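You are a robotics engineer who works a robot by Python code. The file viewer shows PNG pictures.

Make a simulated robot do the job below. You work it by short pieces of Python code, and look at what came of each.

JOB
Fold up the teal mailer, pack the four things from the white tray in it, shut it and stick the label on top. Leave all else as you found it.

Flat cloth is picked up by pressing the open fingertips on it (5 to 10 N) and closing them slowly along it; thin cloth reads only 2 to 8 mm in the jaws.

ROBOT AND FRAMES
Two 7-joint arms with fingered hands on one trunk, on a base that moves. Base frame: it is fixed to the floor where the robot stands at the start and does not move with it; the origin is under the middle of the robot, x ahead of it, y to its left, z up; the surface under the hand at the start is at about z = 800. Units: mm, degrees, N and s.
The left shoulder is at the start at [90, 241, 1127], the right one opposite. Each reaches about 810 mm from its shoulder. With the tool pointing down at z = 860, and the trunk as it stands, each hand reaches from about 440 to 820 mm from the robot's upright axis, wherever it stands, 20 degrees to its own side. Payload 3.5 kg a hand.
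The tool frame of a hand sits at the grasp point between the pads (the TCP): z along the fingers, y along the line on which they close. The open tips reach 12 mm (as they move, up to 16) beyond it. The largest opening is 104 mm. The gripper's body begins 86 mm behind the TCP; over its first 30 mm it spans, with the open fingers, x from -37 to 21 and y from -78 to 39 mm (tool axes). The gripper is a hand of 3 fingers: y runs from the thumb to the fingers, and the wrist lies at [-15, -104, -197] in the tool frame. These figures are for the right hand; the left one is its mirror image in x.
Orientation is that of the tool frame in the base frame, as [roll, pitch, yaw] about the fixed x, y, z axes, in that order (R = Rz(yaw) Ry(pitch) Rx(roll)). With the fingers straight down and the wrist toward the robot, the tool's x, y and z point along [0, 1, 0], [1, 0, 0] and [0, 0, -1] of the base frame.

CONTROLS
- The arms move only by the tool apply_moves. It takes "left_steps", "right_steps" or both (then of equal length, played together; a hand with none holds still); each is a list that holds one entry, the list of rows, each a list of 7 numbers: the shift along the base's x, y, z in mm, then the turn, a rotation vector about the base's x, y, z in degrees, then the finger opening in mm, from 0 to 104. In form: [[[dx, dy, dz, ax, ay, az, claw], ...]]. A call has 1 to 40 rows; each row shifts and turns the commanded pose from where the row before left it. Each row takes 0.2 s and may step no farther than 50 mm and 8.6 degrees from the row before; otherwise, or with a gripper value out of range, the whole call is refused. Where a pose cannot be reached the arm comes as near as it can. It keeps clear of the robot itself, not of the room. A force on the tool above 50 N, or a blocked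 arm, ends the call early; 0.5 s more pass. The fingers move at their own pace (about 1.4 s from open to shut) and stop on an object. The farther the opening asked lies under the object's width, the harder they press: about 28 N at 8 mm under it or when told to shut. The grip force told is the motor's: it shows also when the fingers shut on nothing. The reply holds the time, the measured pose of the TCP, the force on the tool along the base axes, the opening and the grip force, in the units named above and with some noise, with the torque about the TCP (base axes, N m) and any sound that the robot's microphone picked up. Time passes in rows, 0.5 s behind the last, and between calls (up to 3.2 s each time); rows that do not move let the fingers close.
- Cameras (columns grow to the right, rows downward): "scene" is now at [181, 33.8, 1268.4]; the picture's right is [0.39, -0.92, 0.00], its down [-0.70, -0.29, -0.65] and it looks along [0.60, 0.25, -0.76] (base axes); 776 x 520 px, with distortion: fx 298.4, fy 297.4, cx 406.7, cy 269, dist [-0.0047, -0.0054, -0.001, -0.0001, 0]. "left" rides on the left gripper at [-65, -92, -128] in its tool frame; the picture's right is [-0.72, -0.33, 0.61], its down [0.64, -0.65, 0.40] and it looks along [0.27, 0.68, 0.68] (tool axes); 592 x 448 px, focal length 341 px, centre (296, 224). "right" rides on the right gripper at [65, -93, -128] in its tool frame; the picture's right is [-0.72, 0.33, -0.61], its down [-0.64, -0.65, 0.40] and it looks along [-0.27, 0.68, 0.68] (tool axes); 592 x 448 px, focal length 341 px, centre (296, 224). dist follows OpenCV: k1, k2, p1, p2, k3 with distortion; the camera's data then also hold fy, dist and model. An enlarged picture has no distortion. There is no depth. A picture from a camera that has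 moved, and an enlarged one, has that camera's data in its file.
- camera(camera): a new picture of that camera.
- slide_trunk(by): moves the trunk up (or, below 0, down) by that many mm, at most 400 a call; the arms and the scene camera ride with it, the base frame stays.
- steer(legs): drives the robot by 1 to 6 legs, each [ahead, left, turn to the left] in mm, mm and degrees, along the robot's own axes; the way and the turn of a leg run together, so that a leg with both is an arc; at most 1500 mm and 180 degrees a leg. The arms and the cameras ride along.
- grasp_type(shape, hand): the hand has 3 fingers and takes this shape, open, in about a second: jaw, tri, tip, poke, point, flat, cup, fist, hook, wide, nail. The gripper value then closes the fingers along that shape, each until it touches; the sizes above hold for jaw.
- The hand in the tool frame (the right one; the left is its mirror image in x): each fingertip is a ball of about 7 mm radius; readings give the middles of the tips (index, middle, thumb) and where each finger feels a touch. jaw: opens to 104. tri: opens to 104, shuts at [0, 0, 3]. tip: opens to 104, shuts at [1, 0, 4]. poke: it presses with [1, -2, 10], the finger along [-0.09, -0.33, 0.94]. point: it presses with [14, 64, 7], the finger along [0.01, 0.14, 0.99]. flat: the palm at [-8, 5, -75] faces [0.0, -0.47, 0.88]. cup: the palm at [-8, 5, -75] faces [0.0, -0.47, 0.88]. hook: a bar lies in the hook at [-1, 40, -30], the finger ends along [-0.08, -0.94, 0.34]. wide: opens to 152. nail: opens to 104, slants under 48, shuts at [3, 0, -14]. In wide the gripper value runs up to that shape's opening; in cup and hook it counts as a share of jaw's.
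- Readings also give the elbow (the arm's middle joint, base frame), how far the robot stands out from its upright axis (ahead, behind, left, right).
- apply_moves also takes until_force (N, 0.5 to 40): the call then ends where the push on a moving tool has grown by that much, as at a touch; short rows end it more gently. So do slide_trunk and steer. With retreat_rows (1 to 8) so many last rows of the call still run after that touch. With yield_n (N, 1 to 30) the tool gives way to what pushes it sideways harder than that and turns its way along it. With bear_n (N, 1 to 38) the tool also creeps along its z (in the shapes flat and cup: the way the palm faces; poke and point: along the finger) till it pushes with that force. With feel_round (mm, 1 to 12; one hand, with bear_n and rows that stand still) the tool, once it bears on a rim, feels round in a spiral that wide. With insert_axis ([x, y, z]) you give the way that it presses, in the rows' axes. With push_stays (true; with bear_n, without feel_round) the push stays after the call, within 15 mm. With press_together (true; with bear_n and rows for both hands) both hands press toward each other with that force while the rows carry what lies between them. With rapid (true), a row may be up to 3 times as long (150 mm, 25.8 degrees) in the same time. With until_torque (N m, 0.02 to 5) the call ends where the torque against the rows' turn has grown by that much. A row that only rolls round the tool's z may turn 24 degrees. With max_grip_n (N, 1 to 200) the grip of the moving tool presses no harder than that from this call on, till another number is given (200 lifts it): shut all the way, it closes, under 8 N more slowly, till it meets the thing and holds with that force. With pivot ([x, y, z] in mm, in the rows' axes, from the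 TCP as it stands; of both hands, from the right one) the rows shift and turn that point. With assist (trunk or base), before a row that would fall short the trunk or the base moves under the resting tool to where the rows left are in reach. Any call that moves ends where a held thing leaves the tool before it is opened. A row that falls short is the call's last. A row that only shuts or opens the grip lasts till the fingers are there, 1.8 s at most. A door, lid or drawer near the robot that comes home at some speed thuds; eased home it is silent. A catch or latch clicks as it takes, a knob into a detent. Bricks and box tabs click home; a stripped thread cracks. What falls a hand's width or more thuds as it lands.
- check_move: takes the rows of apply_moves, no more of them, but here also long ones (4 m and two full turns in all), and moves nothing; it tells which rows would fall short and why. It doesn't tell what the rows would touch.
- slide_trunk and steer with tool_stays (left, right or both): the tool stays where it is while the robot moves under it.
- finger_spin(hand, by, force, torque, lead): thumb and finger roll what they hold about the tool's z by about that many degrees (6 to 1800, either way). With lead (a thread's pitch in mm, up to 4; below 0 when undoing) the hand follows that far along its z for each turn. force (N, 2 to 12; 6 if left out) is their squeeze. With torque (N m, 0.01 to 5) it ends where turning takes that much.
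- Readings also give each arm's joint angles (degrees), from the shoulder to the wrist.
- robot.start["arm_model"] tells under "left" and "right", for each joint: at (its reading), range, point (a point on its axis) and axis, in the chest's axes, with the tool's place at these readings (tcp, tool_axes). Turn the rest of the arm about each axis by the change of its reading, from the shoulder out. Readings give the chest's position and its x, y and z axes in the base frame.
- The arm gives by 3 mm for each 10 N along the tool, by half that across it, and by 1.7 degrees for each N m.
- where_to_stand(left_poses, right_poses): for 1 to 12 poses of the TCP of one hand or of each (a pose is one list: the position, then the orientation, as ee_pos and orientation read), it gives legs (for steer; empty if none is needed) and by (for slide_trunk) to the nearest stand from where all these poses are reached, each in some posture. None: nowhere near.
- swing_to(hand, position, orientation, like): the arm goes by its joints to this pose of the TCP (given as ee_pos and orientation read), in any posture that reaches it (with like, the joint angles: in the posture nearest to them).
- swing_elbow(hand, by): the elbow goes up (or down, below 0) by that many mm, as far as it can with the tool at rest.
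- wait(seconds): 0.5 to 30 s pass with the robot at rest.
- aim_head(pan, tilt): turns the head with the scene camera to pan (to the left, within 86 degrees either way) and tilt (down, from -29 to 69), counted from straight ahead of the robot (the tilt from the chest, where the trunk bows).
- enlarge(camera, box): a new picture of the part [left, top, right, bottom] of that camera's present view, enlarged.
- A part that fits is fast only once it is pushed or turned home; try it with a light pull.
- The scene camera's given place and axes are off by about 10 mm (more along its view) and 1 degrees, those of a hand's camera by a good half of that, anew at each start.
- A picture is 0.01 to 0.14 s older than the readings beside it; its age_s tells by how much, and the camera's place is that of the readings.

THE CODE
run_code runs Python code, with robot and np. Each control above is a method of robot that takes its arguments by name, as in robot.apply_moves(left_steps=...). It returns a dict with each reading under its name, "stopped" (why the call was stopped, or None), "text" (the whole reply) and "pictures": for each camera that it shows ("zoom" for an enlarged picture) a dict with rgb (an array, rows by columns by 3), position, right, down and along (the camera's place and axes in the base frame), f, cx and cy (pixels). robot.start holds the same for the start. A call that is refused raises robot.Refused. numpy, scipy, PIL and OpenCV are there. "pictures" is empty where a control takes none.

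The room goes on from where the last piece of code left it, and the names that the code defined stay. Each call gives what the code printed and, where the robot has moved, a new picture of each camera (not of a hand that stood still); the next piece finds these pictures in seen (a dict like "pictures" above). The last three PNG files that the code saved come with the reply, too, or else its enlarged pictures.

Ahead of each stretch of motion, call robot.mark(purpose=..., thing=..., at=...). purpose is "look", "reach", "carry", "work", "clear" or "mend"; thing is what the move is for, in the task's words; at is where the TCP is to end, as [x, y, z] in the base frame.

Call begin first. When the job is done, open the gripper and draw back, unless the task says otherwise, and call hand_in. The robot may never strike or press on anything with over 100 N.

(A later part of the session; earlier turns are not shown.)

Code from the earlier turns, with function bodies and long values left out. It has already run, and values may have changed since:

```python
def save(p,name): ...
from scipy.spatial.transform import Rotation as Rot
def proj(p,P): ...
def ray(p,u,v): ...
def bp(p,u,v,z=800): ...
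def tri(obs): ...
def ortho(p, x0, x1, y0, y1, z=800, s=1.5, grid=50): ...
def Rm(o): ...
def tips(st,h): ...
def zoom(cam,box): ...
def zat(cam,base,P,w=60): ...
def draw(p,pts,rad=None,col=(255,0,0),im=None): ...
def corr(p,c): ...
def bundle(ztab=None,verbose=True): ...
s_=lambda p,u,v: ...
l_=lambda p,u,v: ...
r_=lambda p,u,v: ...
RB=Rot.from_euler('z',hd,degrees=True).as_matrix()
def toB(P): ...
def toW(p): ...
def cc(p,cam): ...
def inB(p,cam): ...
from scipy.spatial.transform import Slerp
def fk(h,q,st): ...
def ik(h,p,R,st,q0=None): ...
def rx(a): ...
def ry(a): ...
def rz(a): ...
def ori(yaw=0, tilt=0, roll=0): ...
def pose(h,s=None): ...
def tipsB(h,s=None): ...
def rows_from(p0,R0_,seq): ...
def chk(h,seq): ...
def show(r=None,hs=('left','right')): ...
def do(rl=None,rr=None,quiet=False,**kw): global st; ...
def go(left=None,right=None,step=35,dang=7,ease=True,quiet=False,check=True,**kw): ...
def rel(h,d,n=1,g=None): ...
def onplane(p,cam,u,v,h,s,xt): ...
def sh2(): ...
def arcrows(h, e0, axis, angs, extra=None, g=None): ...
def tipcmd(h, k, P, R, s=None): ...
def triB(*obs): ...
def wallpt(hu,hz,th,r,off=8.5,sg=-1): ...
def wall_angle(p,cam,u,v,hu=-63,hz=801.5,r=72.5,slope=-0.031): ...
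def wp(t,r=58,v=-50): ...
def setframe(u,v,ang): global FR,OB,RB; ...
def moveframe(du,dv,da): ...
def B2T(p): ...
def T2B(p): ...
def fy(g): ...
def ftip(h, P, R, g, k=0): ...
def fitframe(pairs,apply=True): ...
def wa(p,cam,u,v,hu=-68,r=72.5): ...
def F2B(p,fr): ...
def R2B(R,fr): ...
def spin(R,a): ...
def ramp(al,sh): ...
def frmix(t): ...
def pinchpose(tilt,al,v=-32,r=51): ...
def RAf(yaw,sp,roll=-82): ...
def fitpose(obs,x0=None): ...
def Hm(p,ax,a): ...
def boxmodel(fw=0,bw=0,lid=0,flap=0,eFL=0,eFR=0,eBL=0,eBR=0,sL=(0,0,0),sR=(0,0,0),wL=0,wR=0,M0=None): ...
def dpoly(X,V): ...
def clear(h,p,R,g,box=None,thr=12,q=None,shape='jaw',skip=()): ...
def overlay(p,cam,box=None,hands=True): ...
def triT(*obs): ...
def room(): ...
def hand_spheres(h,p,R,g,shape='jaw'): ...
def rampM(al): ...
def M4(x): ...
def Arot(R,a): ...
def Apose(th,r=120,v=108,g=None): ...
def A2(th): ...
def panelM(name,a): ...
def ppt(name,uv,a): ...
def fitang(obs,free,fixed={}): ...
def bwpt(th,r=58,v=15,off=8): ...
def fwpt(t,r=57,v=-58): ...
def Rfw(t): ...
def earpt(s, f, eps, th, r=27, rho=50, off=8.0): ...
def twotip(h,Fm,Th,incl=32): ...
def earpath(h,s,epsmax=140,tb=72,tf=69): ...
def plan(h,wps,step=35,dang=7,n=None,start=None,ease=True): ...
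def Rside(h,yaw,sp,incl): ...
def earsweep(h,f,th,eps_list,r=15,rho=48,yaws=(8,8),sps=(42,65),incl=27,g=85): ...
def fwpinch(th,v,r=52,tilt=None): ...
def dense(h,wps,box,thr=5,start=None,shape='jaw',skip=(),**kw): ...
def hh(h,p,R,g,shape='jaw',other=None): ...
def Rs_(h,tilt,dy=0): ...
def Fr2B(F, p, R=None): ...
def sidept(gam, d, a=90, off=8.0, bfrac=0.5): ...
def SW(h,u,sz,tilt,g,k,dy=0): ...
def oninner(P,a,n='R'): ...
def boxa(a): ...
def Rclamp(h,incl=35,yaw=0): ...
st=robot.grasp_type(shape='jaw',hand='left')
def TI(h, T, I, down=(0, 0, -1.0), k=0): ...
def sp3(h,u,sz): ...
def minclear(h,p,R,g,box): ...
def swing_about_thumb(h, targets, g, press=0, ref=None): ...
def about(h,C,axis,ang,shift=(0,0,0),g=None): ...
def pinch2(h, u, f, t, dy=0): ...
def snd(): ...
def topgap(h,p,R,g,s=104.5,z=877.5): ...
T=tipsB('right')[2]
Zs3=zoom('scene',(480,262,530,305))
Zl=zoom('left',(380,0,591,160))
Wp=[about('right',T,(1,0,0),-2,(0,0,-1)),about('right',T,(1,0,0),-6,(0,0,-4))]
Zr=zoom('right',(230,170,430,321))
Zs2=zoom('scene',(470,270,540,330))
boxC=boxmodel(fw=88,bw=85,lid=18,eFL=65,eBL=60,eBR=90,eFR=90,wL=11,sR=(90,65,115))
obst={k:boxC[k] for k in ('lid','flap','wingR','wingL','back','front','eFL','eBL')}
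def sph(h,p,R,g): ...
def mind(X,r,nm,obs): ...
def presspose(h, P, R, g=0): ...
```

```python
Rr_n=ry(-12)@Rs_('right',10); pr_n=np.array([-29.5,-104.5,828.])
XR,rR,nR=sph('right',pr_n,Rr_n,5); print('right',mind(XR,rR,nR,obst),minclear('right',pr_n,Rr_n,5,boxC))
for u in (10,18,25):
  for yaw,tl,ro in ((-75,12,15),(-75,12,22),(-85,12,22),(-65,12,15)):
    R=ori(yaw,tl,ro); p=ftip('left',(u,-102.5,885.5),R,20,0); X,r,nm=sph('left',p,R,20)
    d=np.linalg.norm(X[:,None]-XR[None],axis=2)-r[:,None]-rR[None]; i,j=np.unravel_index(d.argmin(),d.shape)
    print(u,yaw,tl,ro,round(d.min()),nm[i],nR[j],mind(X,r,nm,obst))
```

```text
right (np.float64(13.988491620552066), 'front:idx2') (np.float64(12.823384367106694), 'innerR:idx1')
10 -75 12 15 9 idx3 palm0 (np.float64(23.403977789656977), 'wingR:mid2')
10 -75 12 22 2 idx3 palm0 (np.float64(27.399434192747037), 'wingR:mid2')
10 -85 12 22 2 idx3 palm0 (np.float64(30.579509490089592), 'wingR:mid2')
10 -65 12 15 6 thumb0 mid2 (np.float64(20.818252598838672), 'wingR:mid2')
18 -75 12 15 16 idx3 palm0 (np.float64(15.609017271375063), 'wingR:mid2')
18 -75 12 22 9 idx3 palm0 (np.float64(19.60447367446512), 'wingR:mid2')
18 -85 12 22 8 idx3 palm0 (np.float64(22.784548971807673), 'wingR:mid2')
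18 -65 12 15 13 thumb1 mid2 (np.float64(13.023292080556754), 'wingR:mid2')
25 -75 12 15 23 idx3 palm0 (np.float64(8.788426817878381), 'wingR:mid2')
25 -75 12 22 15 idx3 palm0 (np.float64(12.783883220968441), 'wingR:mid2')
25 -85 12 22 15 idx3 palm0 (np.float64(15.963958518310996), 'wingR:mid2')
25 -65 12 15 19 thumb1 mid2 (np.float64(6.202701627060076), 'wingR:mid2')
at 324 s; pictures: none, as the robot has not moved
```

```python
p0,R0r=pose('right'); F=np.array(st['right_ft_force'])@RB
cmd0=(p0-0.45*F,R0r)
robot.mark(purpose="work",thing="right side wall: keep it squeezed, lean aside for the left hand",at=[float(x) for x in toW((-29.5,-104.5,826))])
rows=plan('right',[(np.array([-29,-103,819.]),Slerp([0,1],Rot.from_matrix([R0r,Rr_n]))(0.15).as_matrix(),0),(np.array([-29.5,-104.5,823.]),Rr_n,0)],step=4,dang=5,start=cmd0)
do(None,rows,max_grip_n=15); snd()
Rp=ori(-78,12,17); pp=ftip('left',(19,-102.5,885.5),Rp,20,0)
pl,Rl=pose('left'); Fl=np.array(st['left_ft_force'])@RB; cmdL=(pl-0.45*Fl,Rl); sl=Slerp([0,1],Rot.from_matrix([Rl,Rp]))
Wl=[(pl+[-2,0,2],Rl,26),(pl+[-2,0,42],Rl,26),(np.array([-25,5,925.]),sl(0.55).as_matrix(),22),(pp+[0,12,22],Rp,20),(pp+[0,0,8],Rp,20)]
print(dense('left',Wl[2:],boxC,thr=12,start=Wl[1][:2]),[hh('left',*w) for w in Wl])
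rowsL=plan('left',Wl,step=25,dang=7,start=cmdL); print(robot.check_move(left_steps=[rowsL])['text'])
Zs2=zoom('scene',(470,270,540,330)); save(Zs2,'zs2.png')
```

```text
right tcp [ -31.6 -106.3  821.9] z [0.2, 0.14, -0.97] y [-0.04, 0.99, 0.14] F [-0.6  0.5  0.6] w 11.5 g 15.3 tips [[-36.3, -95.0, 818.6], [-20.8, -93.5, 823.2], [-30.7, -113.9, 820.1]]
  > left_still pressing with: 18
  > left_touch: [[-6.2, -0.9, 1.7], [10.3, 0.8, 2.0], [0.1, -2.5, 2.4]]
  > right_touch: [[4.9, 6.0, 2.9], [-9.7, 7.4, 1.8], [0.2, -3.0, 2.2]]
  > right joints allow a turn about the tool's z of: [150.0, -160.0]
SOUND: []
{'lid:mid': (8, [17.0, -58.0, 914.0]), 'wingR:mid': (9, [17.0, -58.0, 914.0]), 'sideR:idx': (12, [20.0, -84.0, 895.0]), 'stripR:idx': (8, [20.0, -84.0, 895.0]), 'innerR:idx': (8, [20.0, -84.0, 895.0])} [(112, 'idx1', 'mid2'), (119, 'idx0', 'mid2'), (62, 'idx1', 'palm0'), (28, 'idx2', 'palm0'), (21, 'idx2', 'palm1')]
every row is in reach
left fingertips at the last pose, as now bent (base frame): [[561.0, 114.0, 889.0], [576.0, 112.0, 894.0], [568.0, 125.0, 889.0]]
at 326 s; pictures: scene, right, zs2.png
```

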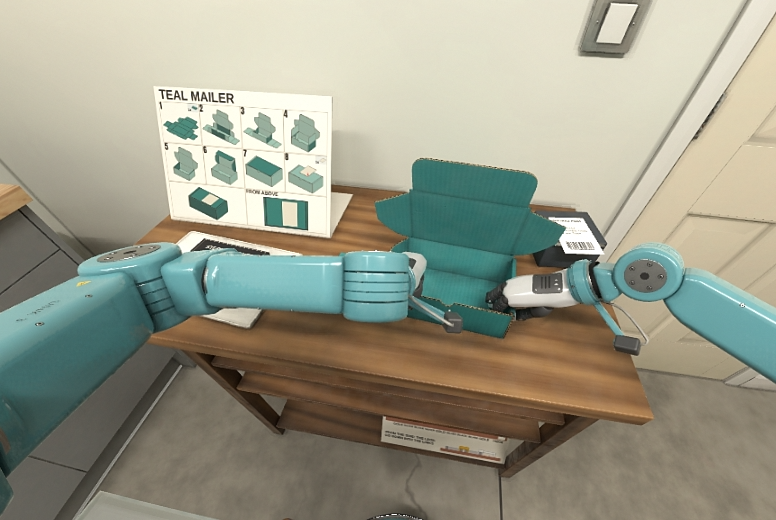

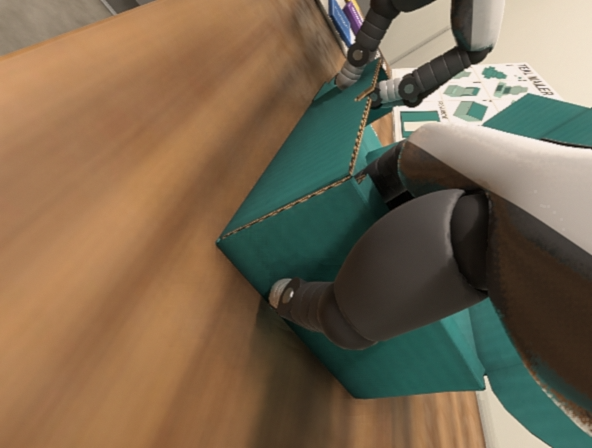

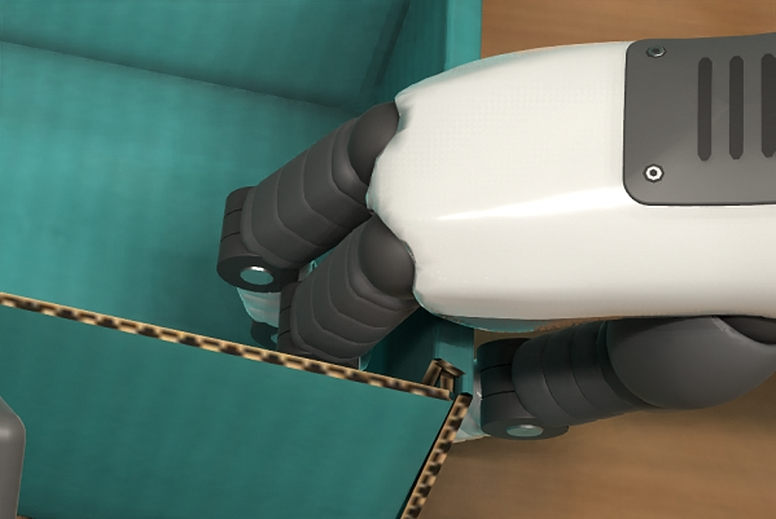

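```python
robot.mark(purpose="reach",thing="top of the right side wall",at=[float(x) for x in toW(pp+[0,0,8])])
Wl[2]=(np.array([-30,5,925.]),Wl[2][1],22); Wl[3]=(pp+[-3,12,22],Rp,20)
DG=12
rowsL=plan('left',Wl,step=25,dang=7,start=cmdL)
rowsR=rel('right',(0,0,-3),2)+rel('right',(0,0,0),len(rowsL)-2)
do(rowsL,rowsR); print('want',pp+[0,0,8])
Zs2=zoom('scene',(440,240,560,340)); save(Zs2,'zs2.png')
```

```text
left tcp [ 19.1 -81.9 891.3] z [0.33, -0.13, -0.94] y [0.2, -0.96, 0.2] F [-0.4 -0.  -0.2] w 21.3 g 0.0 tips [[18.8, -100.6, 889.0], [33.7, -95.5, 894.5], [16.0, -64.1, 884.0]]
right tcp [ -30.7 -105.8  820.3] z [0.21, 0.15, -0.97] y [-0.04, 0.99, 0.14] F [-0.7  1.2  5.1] w 11.8 g 14.8 tips [[-36.0, -95.8, 817.9], [-18.6, -94.6, 822.8], [-31.0, -113.7, 816.5]]
  > right_touch: [[6.0, 6.9, 1.7], [-13.0, 5.8, 2.3], [1.4, -2.8, 2.5]]
  > left joints allow a turn about the tool's z of: [70.0, -140.0]
  > right joints allow a turn about the tool's z of: [150.0, -70.0]
want [ 19.9 -83.9 894.9]
at 331 s; pictures: scene, left, zs2.png
```

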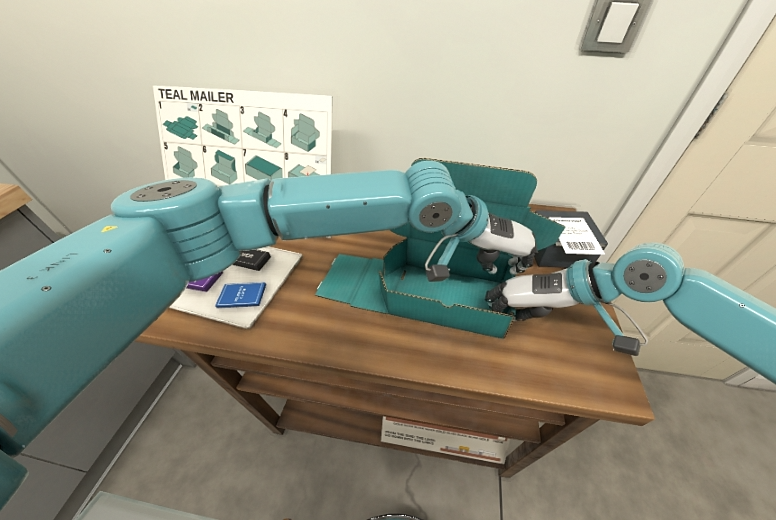

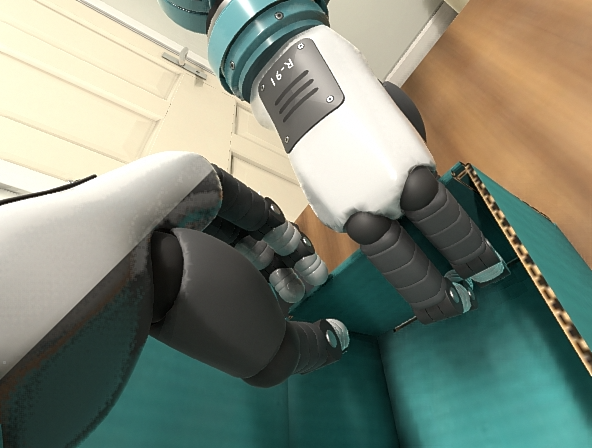

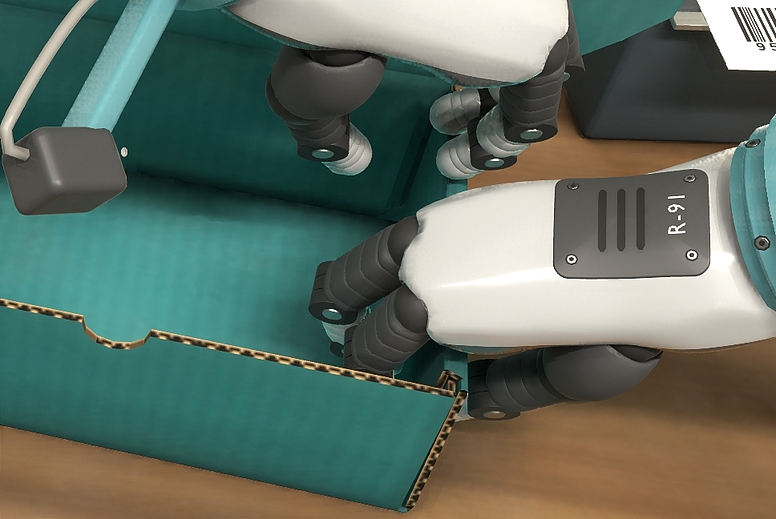

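```python
Zl0=zoom('left',(360,250,540,386)); save(Zl0,'zl0.png')
robot.mark(purpose="work",thing="right side wall: press its top down until the tabs click",at=[float(x) for x in toW(pp+[0,0,-3])])
do(None,rel('right',(0,0,0),1),max_grip_n=9,quiet=True)
do(rel('left',(0,-2,-3),2)+rel('left',(0,0,-16),8)+rel('left',(0,0,0),2),None,until_force=32,max_grip_n=200); snd(); show(hs=('right',))
Zl=zoom('left',(360,250,540,386)); save(Zl,'zl.png')
Zs2=zoom('scene',(440,240,560,340)); save(Zs2,'zs2.png')
```

```text
left tcp [ 19.9 -86.7 885. ] z [0.34, -0.14, -0.93] y [0.2, -0.95, 0.22] F [-0.  -0.3 17.2] w 20.5 g 0.0 tips [[19.5, -105.4, 883.0], [34.5, -100.2, 888.6], [16.9, -69.1, 877.3]]
  > left_mean force: [0.17, -0.15, 15.85]
  > left_touch: [[-9.0, 17.1, 11.4], -, -]
  > right_mean force: [1.43, 1.93, 4.04]
  > right_touch: [[6.0, 5.4, 3.0], [-11.2, 5.9, 1.5], [0.7, -3.3, 3.3]]
  > left joints allow a turn about the tool's z of: [70.0, -110.0]
SOUND: []
right tcp [ -30.7 -105.6  820.2] z [0.21, 0.14, -0.97] y [-0.03, 0.99, 0.14] F [1.1 2.5 3.5] w 10.2 g 8.7 tips [[-36.9, -95.3, 816.9], [-19.8, -94.6, 822.4], [-31.5, -115.3, 816.8]]
  > left_mean force: [0.17, -0.15, 15.85]
  > left_touch: [[-9.0, 17.1, 11.4], -, -]
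  > right_mean force: [1.43, 1.93, 4.04]
  > right_touch: [[6.0, 5.4, 3.0], [-11.2, 5.9, 1.5], [0.7, -3.3, 3.3]]
  > left joints allow a turn about the tool's z of: [70.0, -110.0]
at 334 s; pictures: scene, left, zl0.png, zl.png, zs2.png
```

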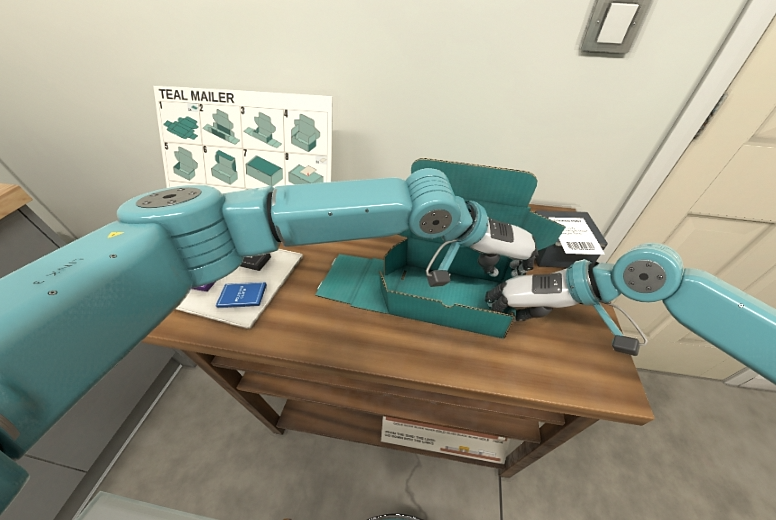

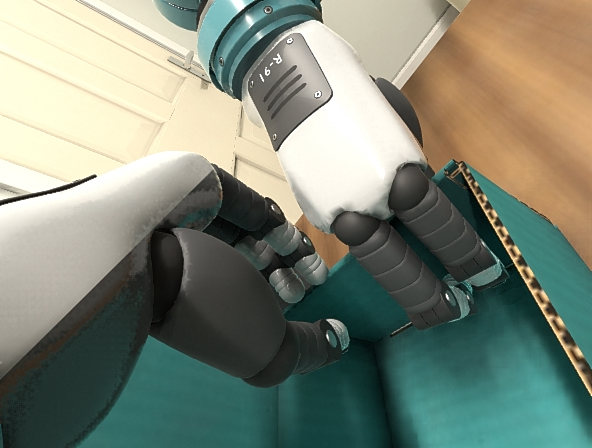

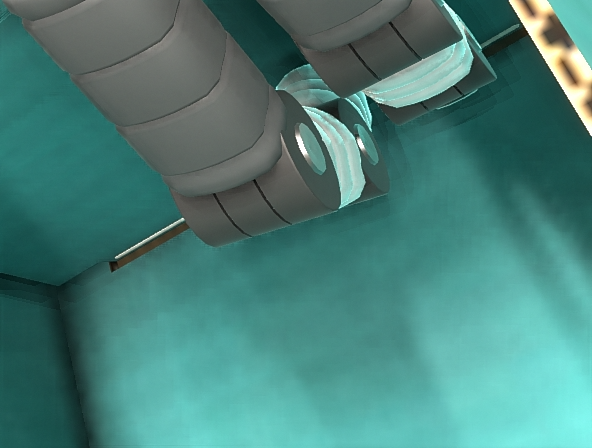

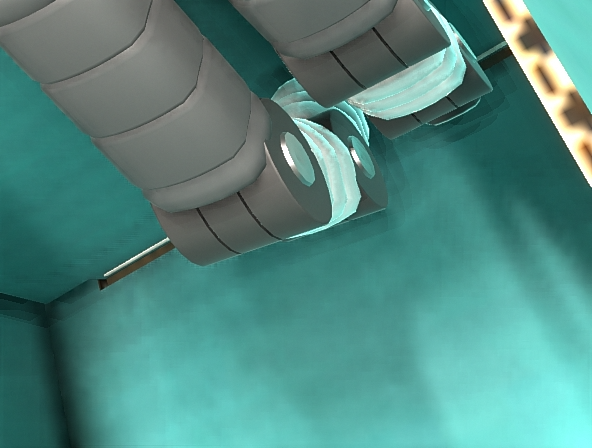

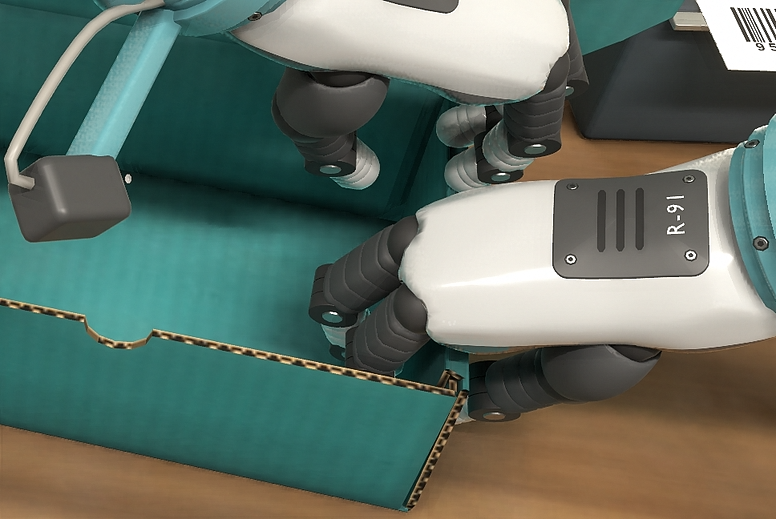

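```python
do(rel('left',(0,5,-16),8)+rel('left',(0,0,0),2),None,until_force=23); snd(); show(hs=('right',))
Zl=zoom('left',(360,250,540,386)); save(Zl,'zl.png')
Zs2=zoom('scene',(440,240,560,340)); save(Zs2,'zs2.png')
```

```text
left tcp [ 17.1 -85.1 882.6] z [0.35, -0.17, -0.92] y [0.2, -0.95, 0.25] F [-1.2 -1.4 39.6] w 20.9 g 0.1 tips [[17.2, -104.7, 880.7], [31.6, -98.6, 886.8], [14.3, -67.8, 874.3]]
  > left_mean force: [-3.08, 0.22, 37.88]
  > left_touch: [[-9.2, 18.8, 10.2], -, -]
  > right_mean force: [2.84, 0.82, 2.52]
  > right_touch: [[6.0, 4.8, 2.2], [-10.8, 5.7, 2.4], [0.4, -3.6, 3.0]]
  > left joints allow a turn about the tool's z of: [70.0, -110.0]
SOUND: []
right tcp [ -31.  -106.8  820. ] z [0.21, 0.14, -0.97] y [-0.04, 0.99, 0.14] F [2.2 1.6 2.5] w 11.2 g 8.9 tips [[-37.2, -96.6, 816.7], [-20.1, -95.2, 820.4], [-30.4, -116.9, 816.3]]
  > left_mean force: [-3.08, 0.22, 37.88]
  > left_touch: [[-9.2, 18.8, 10.2], -, -]
  > right_mean force: [2.84, 0.82, 2.52]
  > right_touch: [[6.0, 4.8, 2.2], [-10.8, 5.7, 2.4], [0.4, -3.6, 3.0]]
  > left joints allow a turn about the tool's z of: [70.0, -110.0]
at 337 s; pictures: scene, zl.png, zs2.png
```

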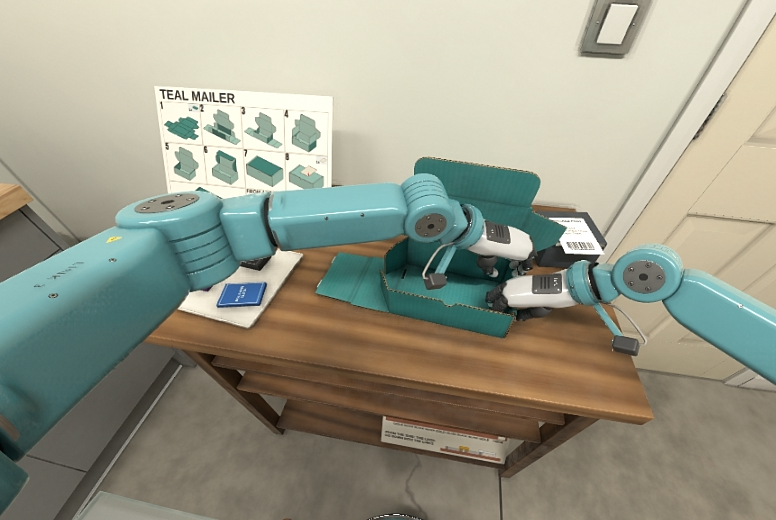

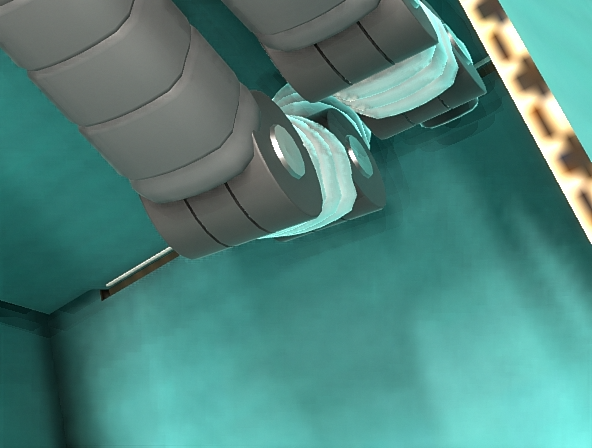

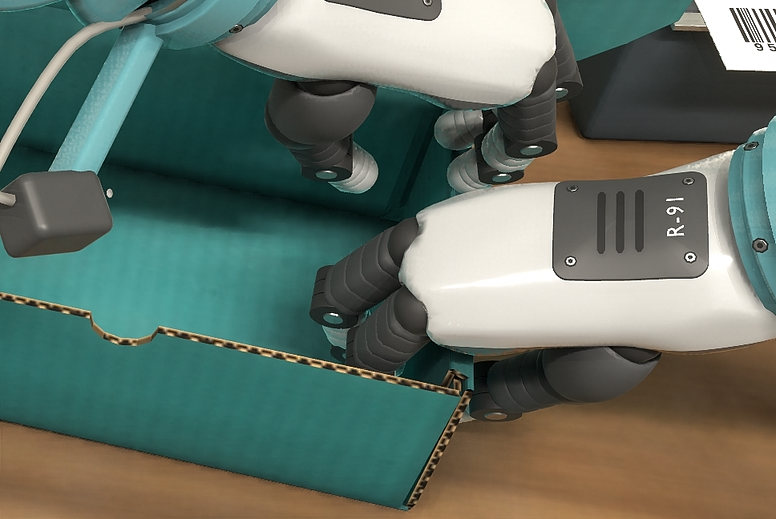

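```python
Zt=zoom('left',(365,310,425,355)); save(Zt,'zt.png')
Zt2=zoom('left',(485,250,525,280)); save(Zt2,'zt2.png')
Ze=zoom('left',(425,140,485,185)); save(Ze,'ze.png')
print(inB(Zt,'left')['position'])
```

```text
[-104.9    3.1  968.4]
at 337 s; pictures: zt.png, zt2.png, ze.png
```

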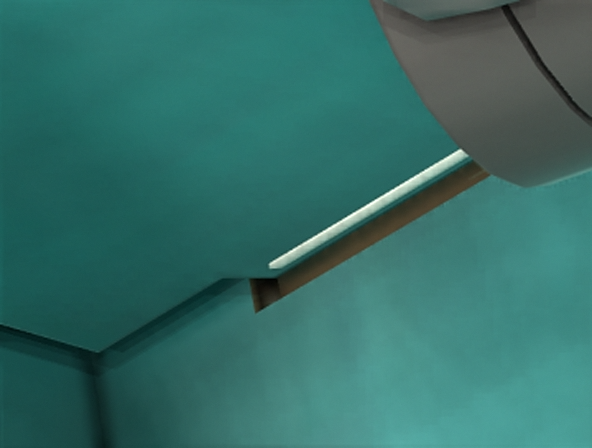

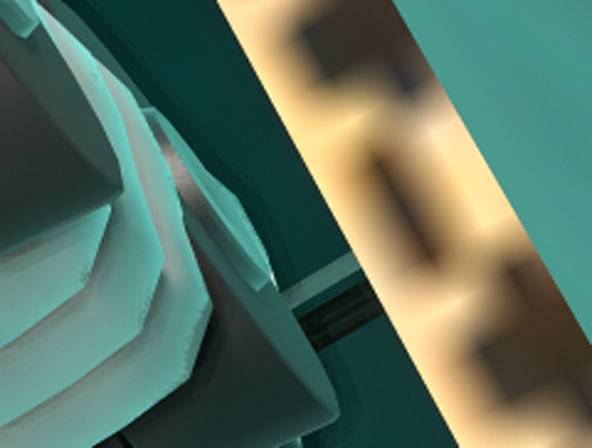

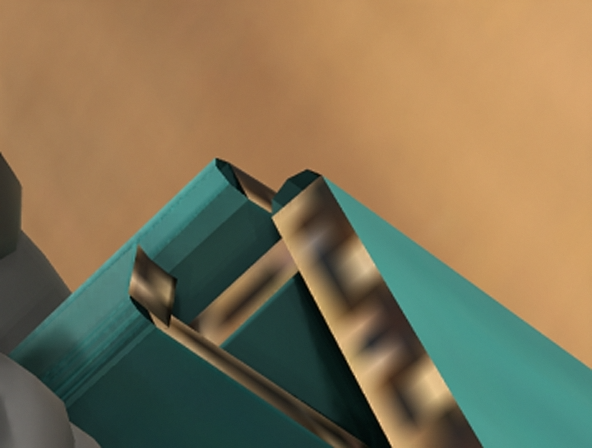

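```python
Zq=zoom('scene',(370,262,420,300)); save(Zq,'zq.png')
Zq2=zoom('scene',(310,250,360,300)); save(Zq2,'zq2.png')
Zq3=zoom('scene',(495,300,531,326)); save(Zq3,'zq3.png')
```

```text
at 337 s; pictures: zq.png, zq2.png, zq3.png
```

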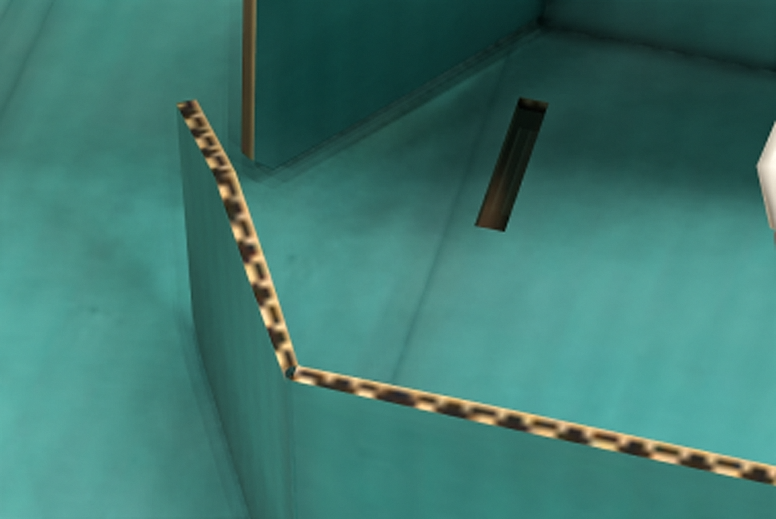

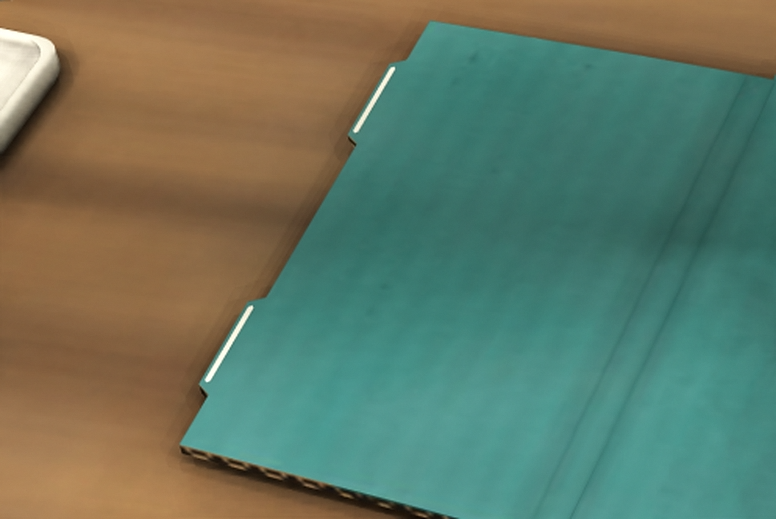

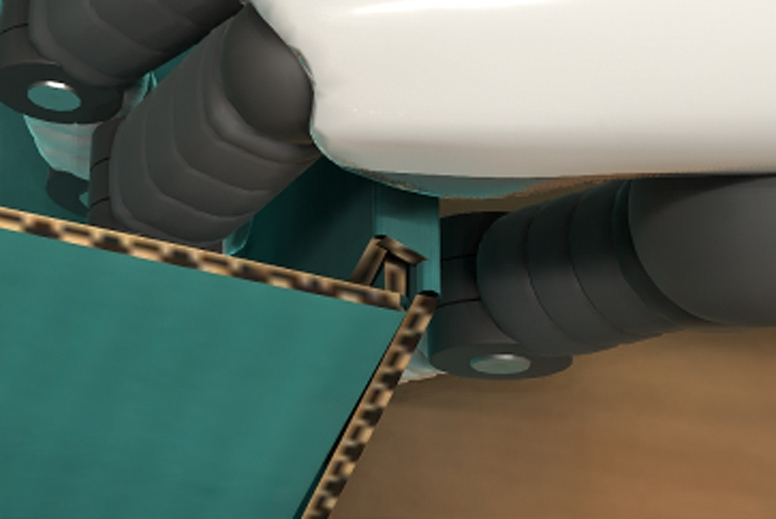

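```python
q=inB(Zq,'scene')
pts={'slot rear out':(520,97),'slot rear in':(548,102),'slot front out':(475,226),'slot front in':(504,231),'crease a':(398,372),'crease b':(455,200),'crease c':(500,62),'corner':(543,28)}
P={k:bp(q,*v,z=802) for k,v in pts.items()}
e=P['slot rear in']-P['slot front in']; e/=np.linalg.norm(e); n=np.array([-e[1],e[0],0])
for k,v in P.items(): print(k,round((v-P['slot front in'])@e,1),round((v-P['slot front in'])@n,2))
q=inB(Zq2,'scene')
pts={'free rear':(431,22),'free front':(181,445),'tab tip a':(389,65),'tab tip b':(349,137),'bead a':(393,69),'bead b':(356,131),'strip2 a':(540,510),'strip2 b':(740,85),'strip1 a':(575,515),'strip1 b':(770,90)}
P={k:bp(q,*v,z=802) for k,v in pts.items()}
e=P['free rear']-P['free front']; e/=np.linalg.norm(e); n=np.array([-e[1],e[0],0])
for k,v in P.items(): print(k,round((v-P['free front'])@e,1),round((v-P['free front'])@n,2))
```

```text
slot rear out 28.1 4.57
slot rear in 28.2 0.0
slot front out -0.1 4.59
slot front in 0.0 0.0
crease a -31.2 8.37
crease b 4.3 8.95
crease c 34.8 9.56
corner 43.9 4.73
free rear 122.9 0.0
free front 0.0 0.0
tab tip a 108.0 3.47
tab tip b 85.5 2.87
bead a 107.1 2.13
bead b 87.6 2.16
strip2 a 2.7 -72.83
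strip2 b 121.6 -72.03
strip1 a 3.2 -79.69
strip1 b 121.8 -78.78
at 337 s; pictures: none, as the robot has not moved
```

```python
do(None,rel('right',(0,1,2),1,g=15)+rel('right',(0,0,0),4,g=15)); snd(); show(hs=('left',))
Zt=zoom('left',(365,310,425,355)); save(Zt,'zt.png')
Zq3=zoom('scene',(495,300,531,326)); save(Zq3,'zq3.png')
```

```text
right tcp [ -31.2 -106.4  820.3] z [0.2, 0.14, -0.97] y [-0.04, 0.99, 0.13] F [-0.1  0.7 -0.1] w 15.0 g 0.1 tips [[-36.0, -94.6, 818.2], [-20.4, -93.8, 821.6], [-31.4, -117.5, 817.5]]
  > left_mean force: [-1.13, -1.94, 38.45]
  > left_touch: [[-9.3, 17.4, 12.1], -, -]
  > right_mean force: [0.3, 0.62, 0.22]
  > right_touch: [[5.3, 4.7, 1.5], [-10.8, 6.3, 1.3], -]
  > right joints allow a turn about the tool's z of: [140.0, -120.0]
SOUND: []
left tcp [ 17.1 -85.3 883. ] z [0.35, -0.17, -0.92] y [0.2, -0.95, 0.25] F [-0.8 -0.6 39.4] w 20.1 g 0.1 tips [[16.9, -103.6, 881.5], [31.6, -98.8, 887.2], [14.2, -68.0, 874.7]]
  > left_mean force: [-1.13, -1.94, 38.45]
  > left_touch: [[-9.3, 17.4, 12.1], -, -]
  > right_mean force: [0.3, 0.62, 0.22]
  > right_touch: [[5.3, 4.7, 1.5], [-10.8, 6.3, 1.3], -]
  > right joints allow a turn about the tool's z of: [140.0, -120.0]
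at 339 s; pictures: scene, right, zt.png, zq3.png
```

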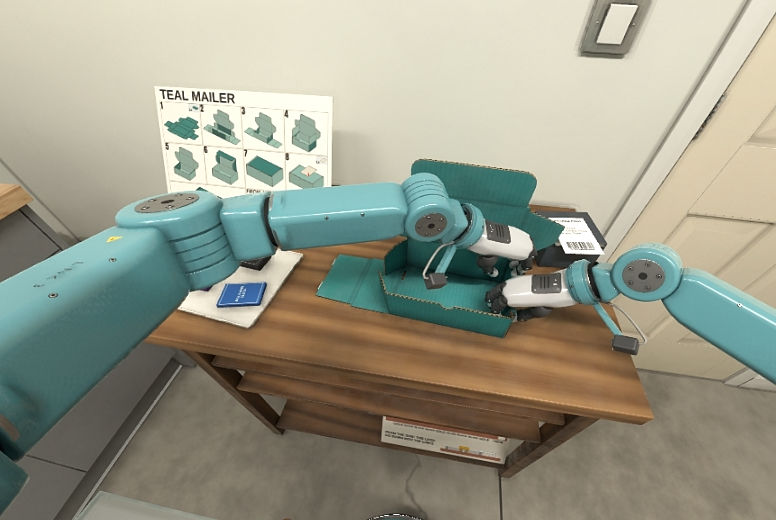

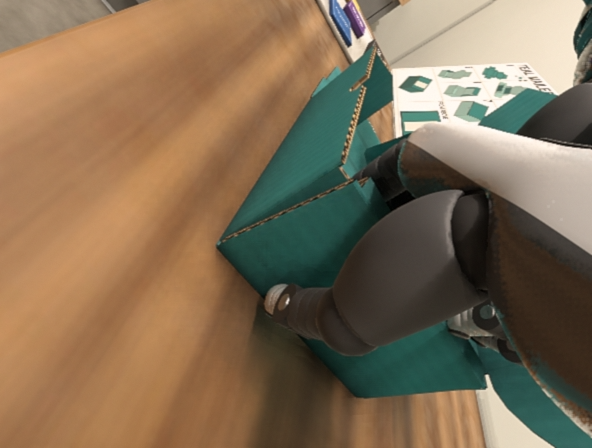

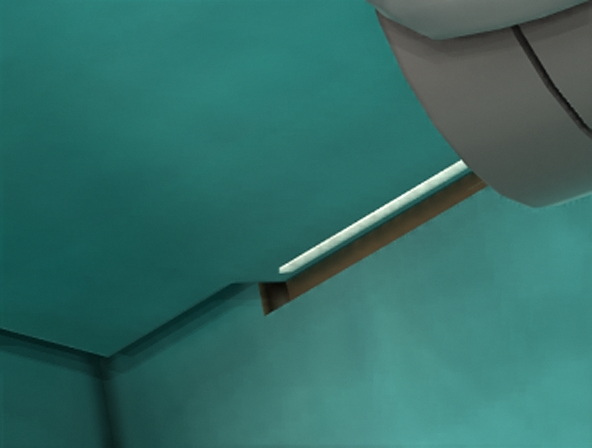

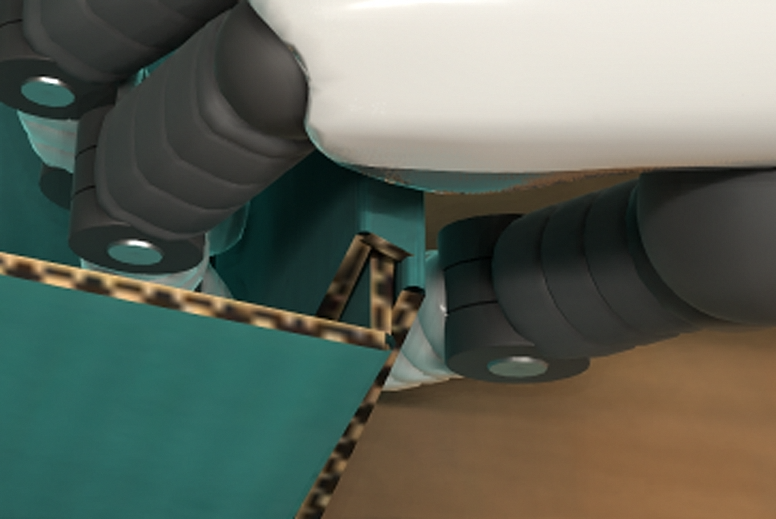

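```python
do(rel('left',(1.5,-1,22),6)+rel('left',(0,0,0),3),None); snd(); show(hs=('right',))
Zt=zoom('left',(365,305,425,350)); save(Zt,'zt.png')
Zq3=zoom('scene',(495,300,531,326)); save(Zq3,'zq3.png')
```

```text
left tcp [ 18.4 -83.6 884.2] z [0.33, -0.14, -0.93] y [0.2, -0.96, 0.21] F [-0.7 -6.6  7.2] w 21.3 g 0.1 tips [[18.3, -101.8, 882.0], [33.0, -97.2, 887.7], [15.3, -65.9, 876.6]]
  > left_mean force: [-1.71, -5.66, 7.14]
  > left_touch: [[-8.4, 17.5, 11.6], -, -]
  > right_mean force: [0.24, 2.61, 0.26]
  > right_touch: [[6.5, 6.7, 2.8], [-11.0, 6.5, 2.0], -]
  > left joints allow a turn about the tool's z of: [70.0, -140.0]
SOUND: []
right tcp [ -29.3 -104.8  820.2] z [0.21, 0.14, -0.97] y [-0.04, 0.99, 0.14] F [0.1 4.2 0. ] w 15.6 g 0.0 tips [[-34.4, -91.5, 817.4], [-18.9, -91.3, 820.9], [-29.6, -116.0, 817.4]]
  > left_mean force: [-1.71, -5.66, 7.14]
  > left_touch: [[-8.4, 17.5, 11.6], -, -]
  > right_mean force: [0.24, 2.61, 0.26]
  > right_touch: [[6.5, 6.7, 2.8], [-11.0, 6.5, 2.0], -]
  > left joints allow a turn about the tool's z of: [70.0, -140.0]
at 341 s; pictures: scene, zt.png, zq3.png
```

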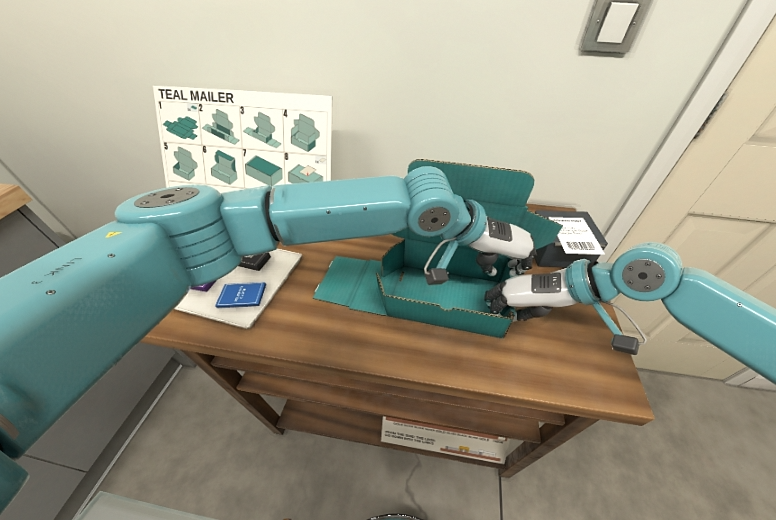

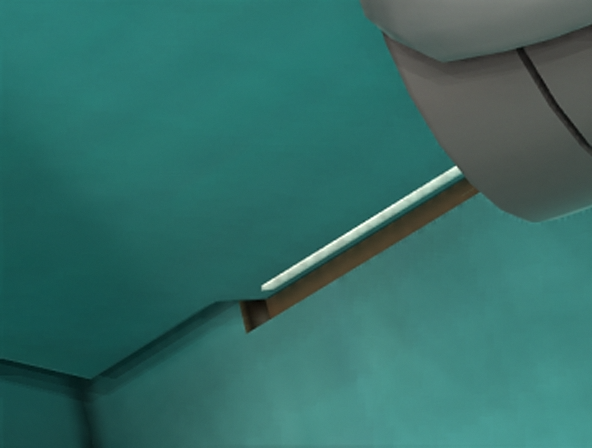

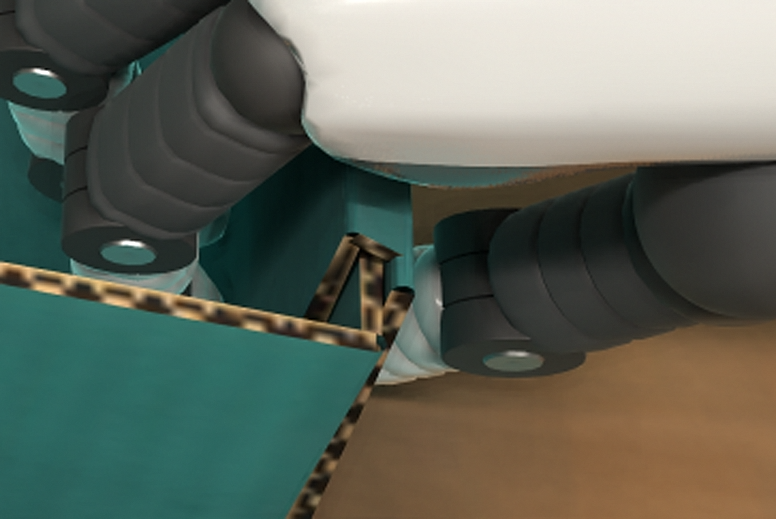

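```python
do(rel('left',(0.5,-3.5,1),2)+rel('left',(0,0,0),3),rel('right',(0,2,0),2)+rel('right',(0,0,0),3)); snd()
Zt=zoom('left',(365,305,425,350)); save(Zt,'zt.png')
Zq3=zoom('scene',(495,300,531,326)); save(Zq3,'zq3.png')
```

```text
left tcp [ 19.3 -86.4 883.9] z [0.33, -0.14, -0.93] y [0.21, -0.96, 0.21] F [-1.6 -1.8  6.9] w 21.2 g 0.0 tips [[18.1, -102.2, 882.3], [33.9, -100.0, 887.3], [16.2, -68.8, 876.4]]
right tcp [ -30.5 -104.5  820.1] z [0.2, 0.14, -0.97] y [-0.04, 0.99, 0.14] F [0.4 2.3 0.8] w 14.9 g 0.1 tips [[-36.2, -93.4, 817.5], [-20.0, -93.5, 820.7], [-30.7, -116.3, 816.9]]
  > left_mean force: [-2.53, -3.03, 6.06]
  > left_touch: [[-8.2, 14.3, 10.7], -, -]
  > right_mean force: [1.28, 2.4, 0.48]
  > right_touch: [[6.3, 4.7, 2.7], [-11.0, 5.7, 1.4], -]
  > left joints allow a turn about the tool's z of: [70.0, -140.0]
  > right joints allow a turn about the tool's z of: [150.0, -80.0]
SOUND: []
at 343 s; pictures: scene, zt.png, zq3.png
```

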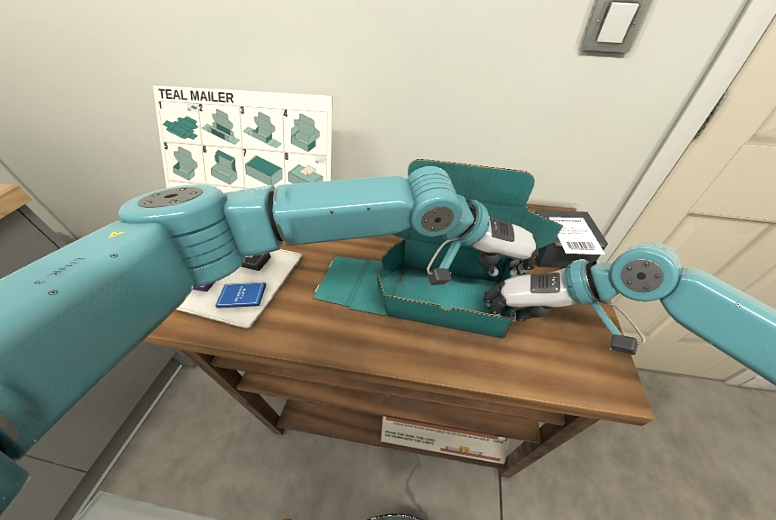

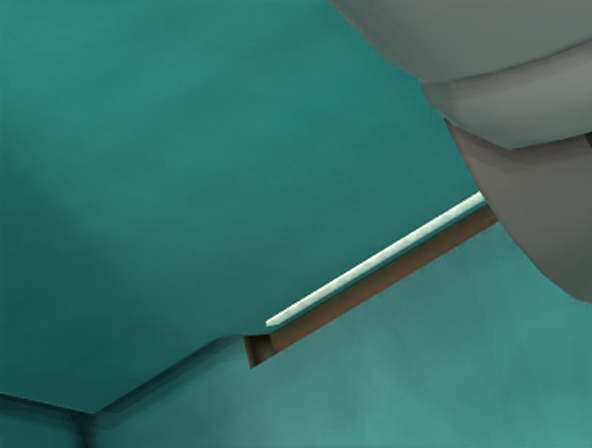

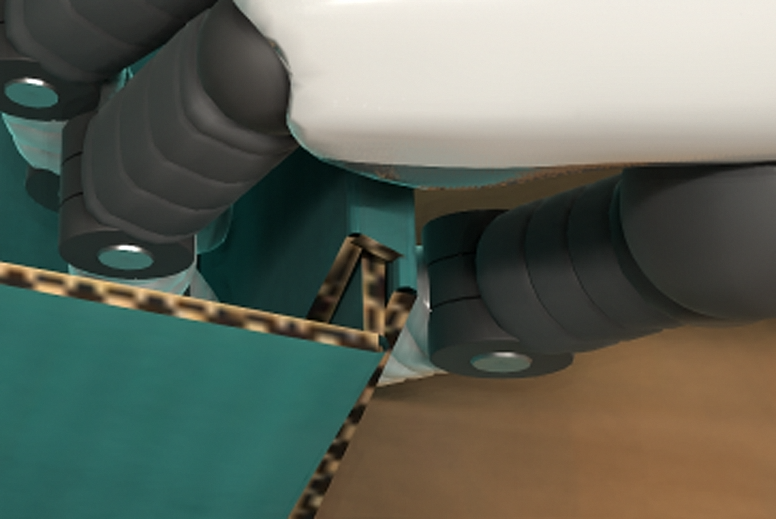

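```python
do(None,rel('right',(0,0,0),4,g=18.2)); snd(); show(hs=('left',))
Zt=zoom('left',(365,305,425,350)); save(Zt,'zt.png')
Zq3=zoom('scene',(495,300,531,326)); save(Zq3,'zq3.png')
```

```text
right tcp [ -31.  -103.2  819.5] z [0.2, 0.14, -0.97] y [-0.04, 0.99, 0.14] F [-0.   0.4  0. ] w 17.0 g 0.1 tips [[-34.9, -88.4, 817.1], [-20.4, -88.5, 820.7], [-31.6, -116.4, 815.1]]
  > left_mean force: [-1.64, 0.05, 7.23]
  > left_touch: [[-9.1, 15.8, 11.6], -, -]
  > right_mean force: [0.82, 0.99, 0.16]
  > right_touch: [-, [-11.1, 7.7, 1.8], -]
  > right joints allow a turn about the tool's z of: [150.0, -80.0]
SOUND: []
left tcp [ 19.9 -85.1 885.4] z [0.33, -0.13, -0.94] y [0.2, -0.96, 0.21] F [-2.2  0.7  7.2] w 20.8 g 0.0 tips [[19.2, -103.0, 883.6], [34.5, -98.7, 888.7], [16.8, -67.4, 877.9]]
  > left_mean force: [-1.64, 0.05, 7.23]
  > left_touch: [[-9.1, 15.8, 11.6], -, -]
  > right_mean force: [0.82, 0.99, 0.16]
  > right_touch: [-, [-11.1, 7.7, 1.8], -]
  > right joints allow a turn about the tool's z of: [150.0, -80.0]
at 345 s; pictures: scene, zt.png, zq3.png
```

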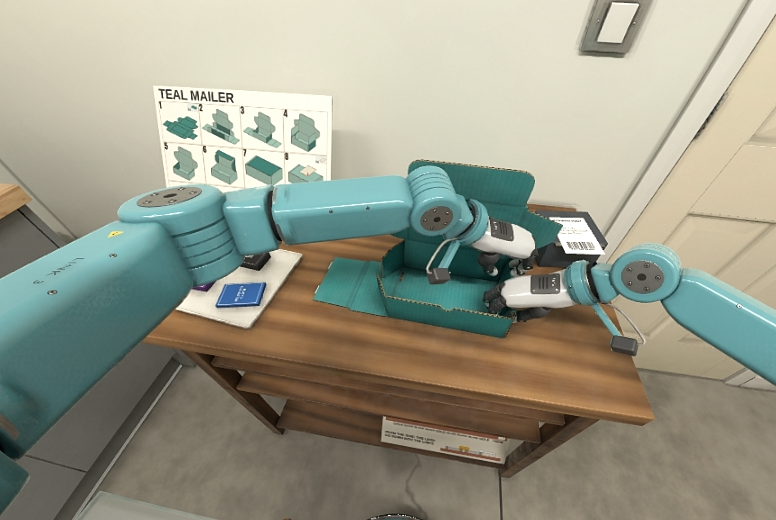

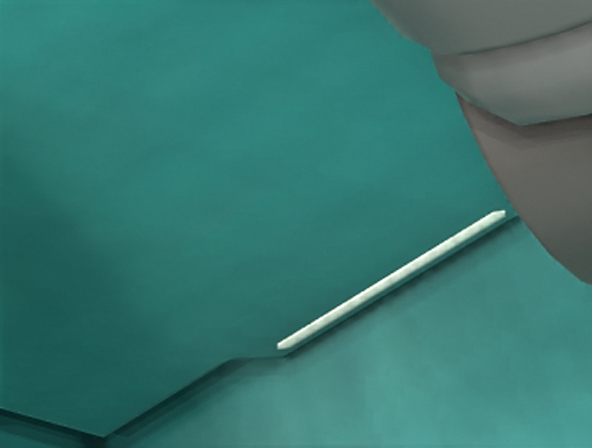

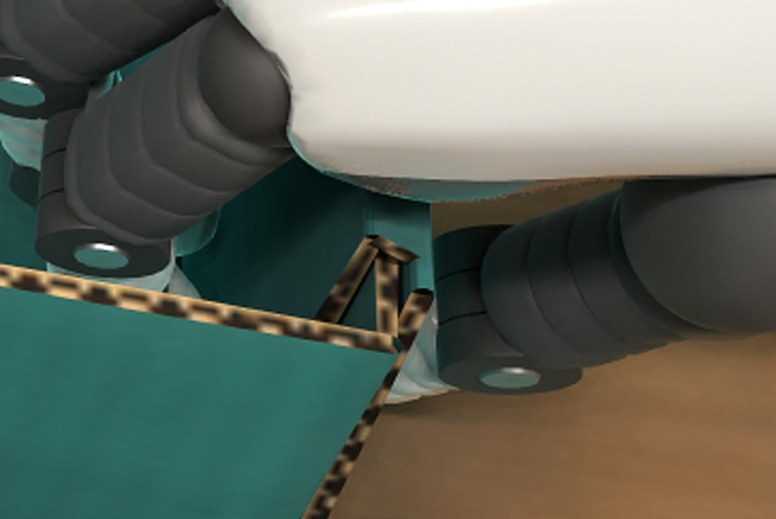

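```python
do(None,rel('right',(0,-2.5,0),2)+rel('right',(0,0,0),2)); snd()
Zt=zoom('left',(365,312,425,357)); save(Zt,'zt.png')
```

```text
right tcp [ -31.1 -107.3  819.6] z [0.2, 0.14, -0.97] y [-0.04, 0.99, 0.14] F [0.3 0.7 0.1] w 17.6 g 0.1 tips [[-35.0, -92.5, 817.2], [-20.6, -93.5, 822.0], [-31.7, -120.5, 815.2]]
  > left_mean force: [-1.49, 0.74, 6.68]
  > left_touch: [[-9.0, 16.6, 10.6], -, -]
  > right_mean force: [0.12, 0.83, 0.15]
  > right_touch: [-, [-11.0, 7.8, 1.9], -]
  > right joints allow a turn about the tool's z of: [150.0, -80.0]
SOUND: []
at 346 s; pictures: scene, right, zt.png
```

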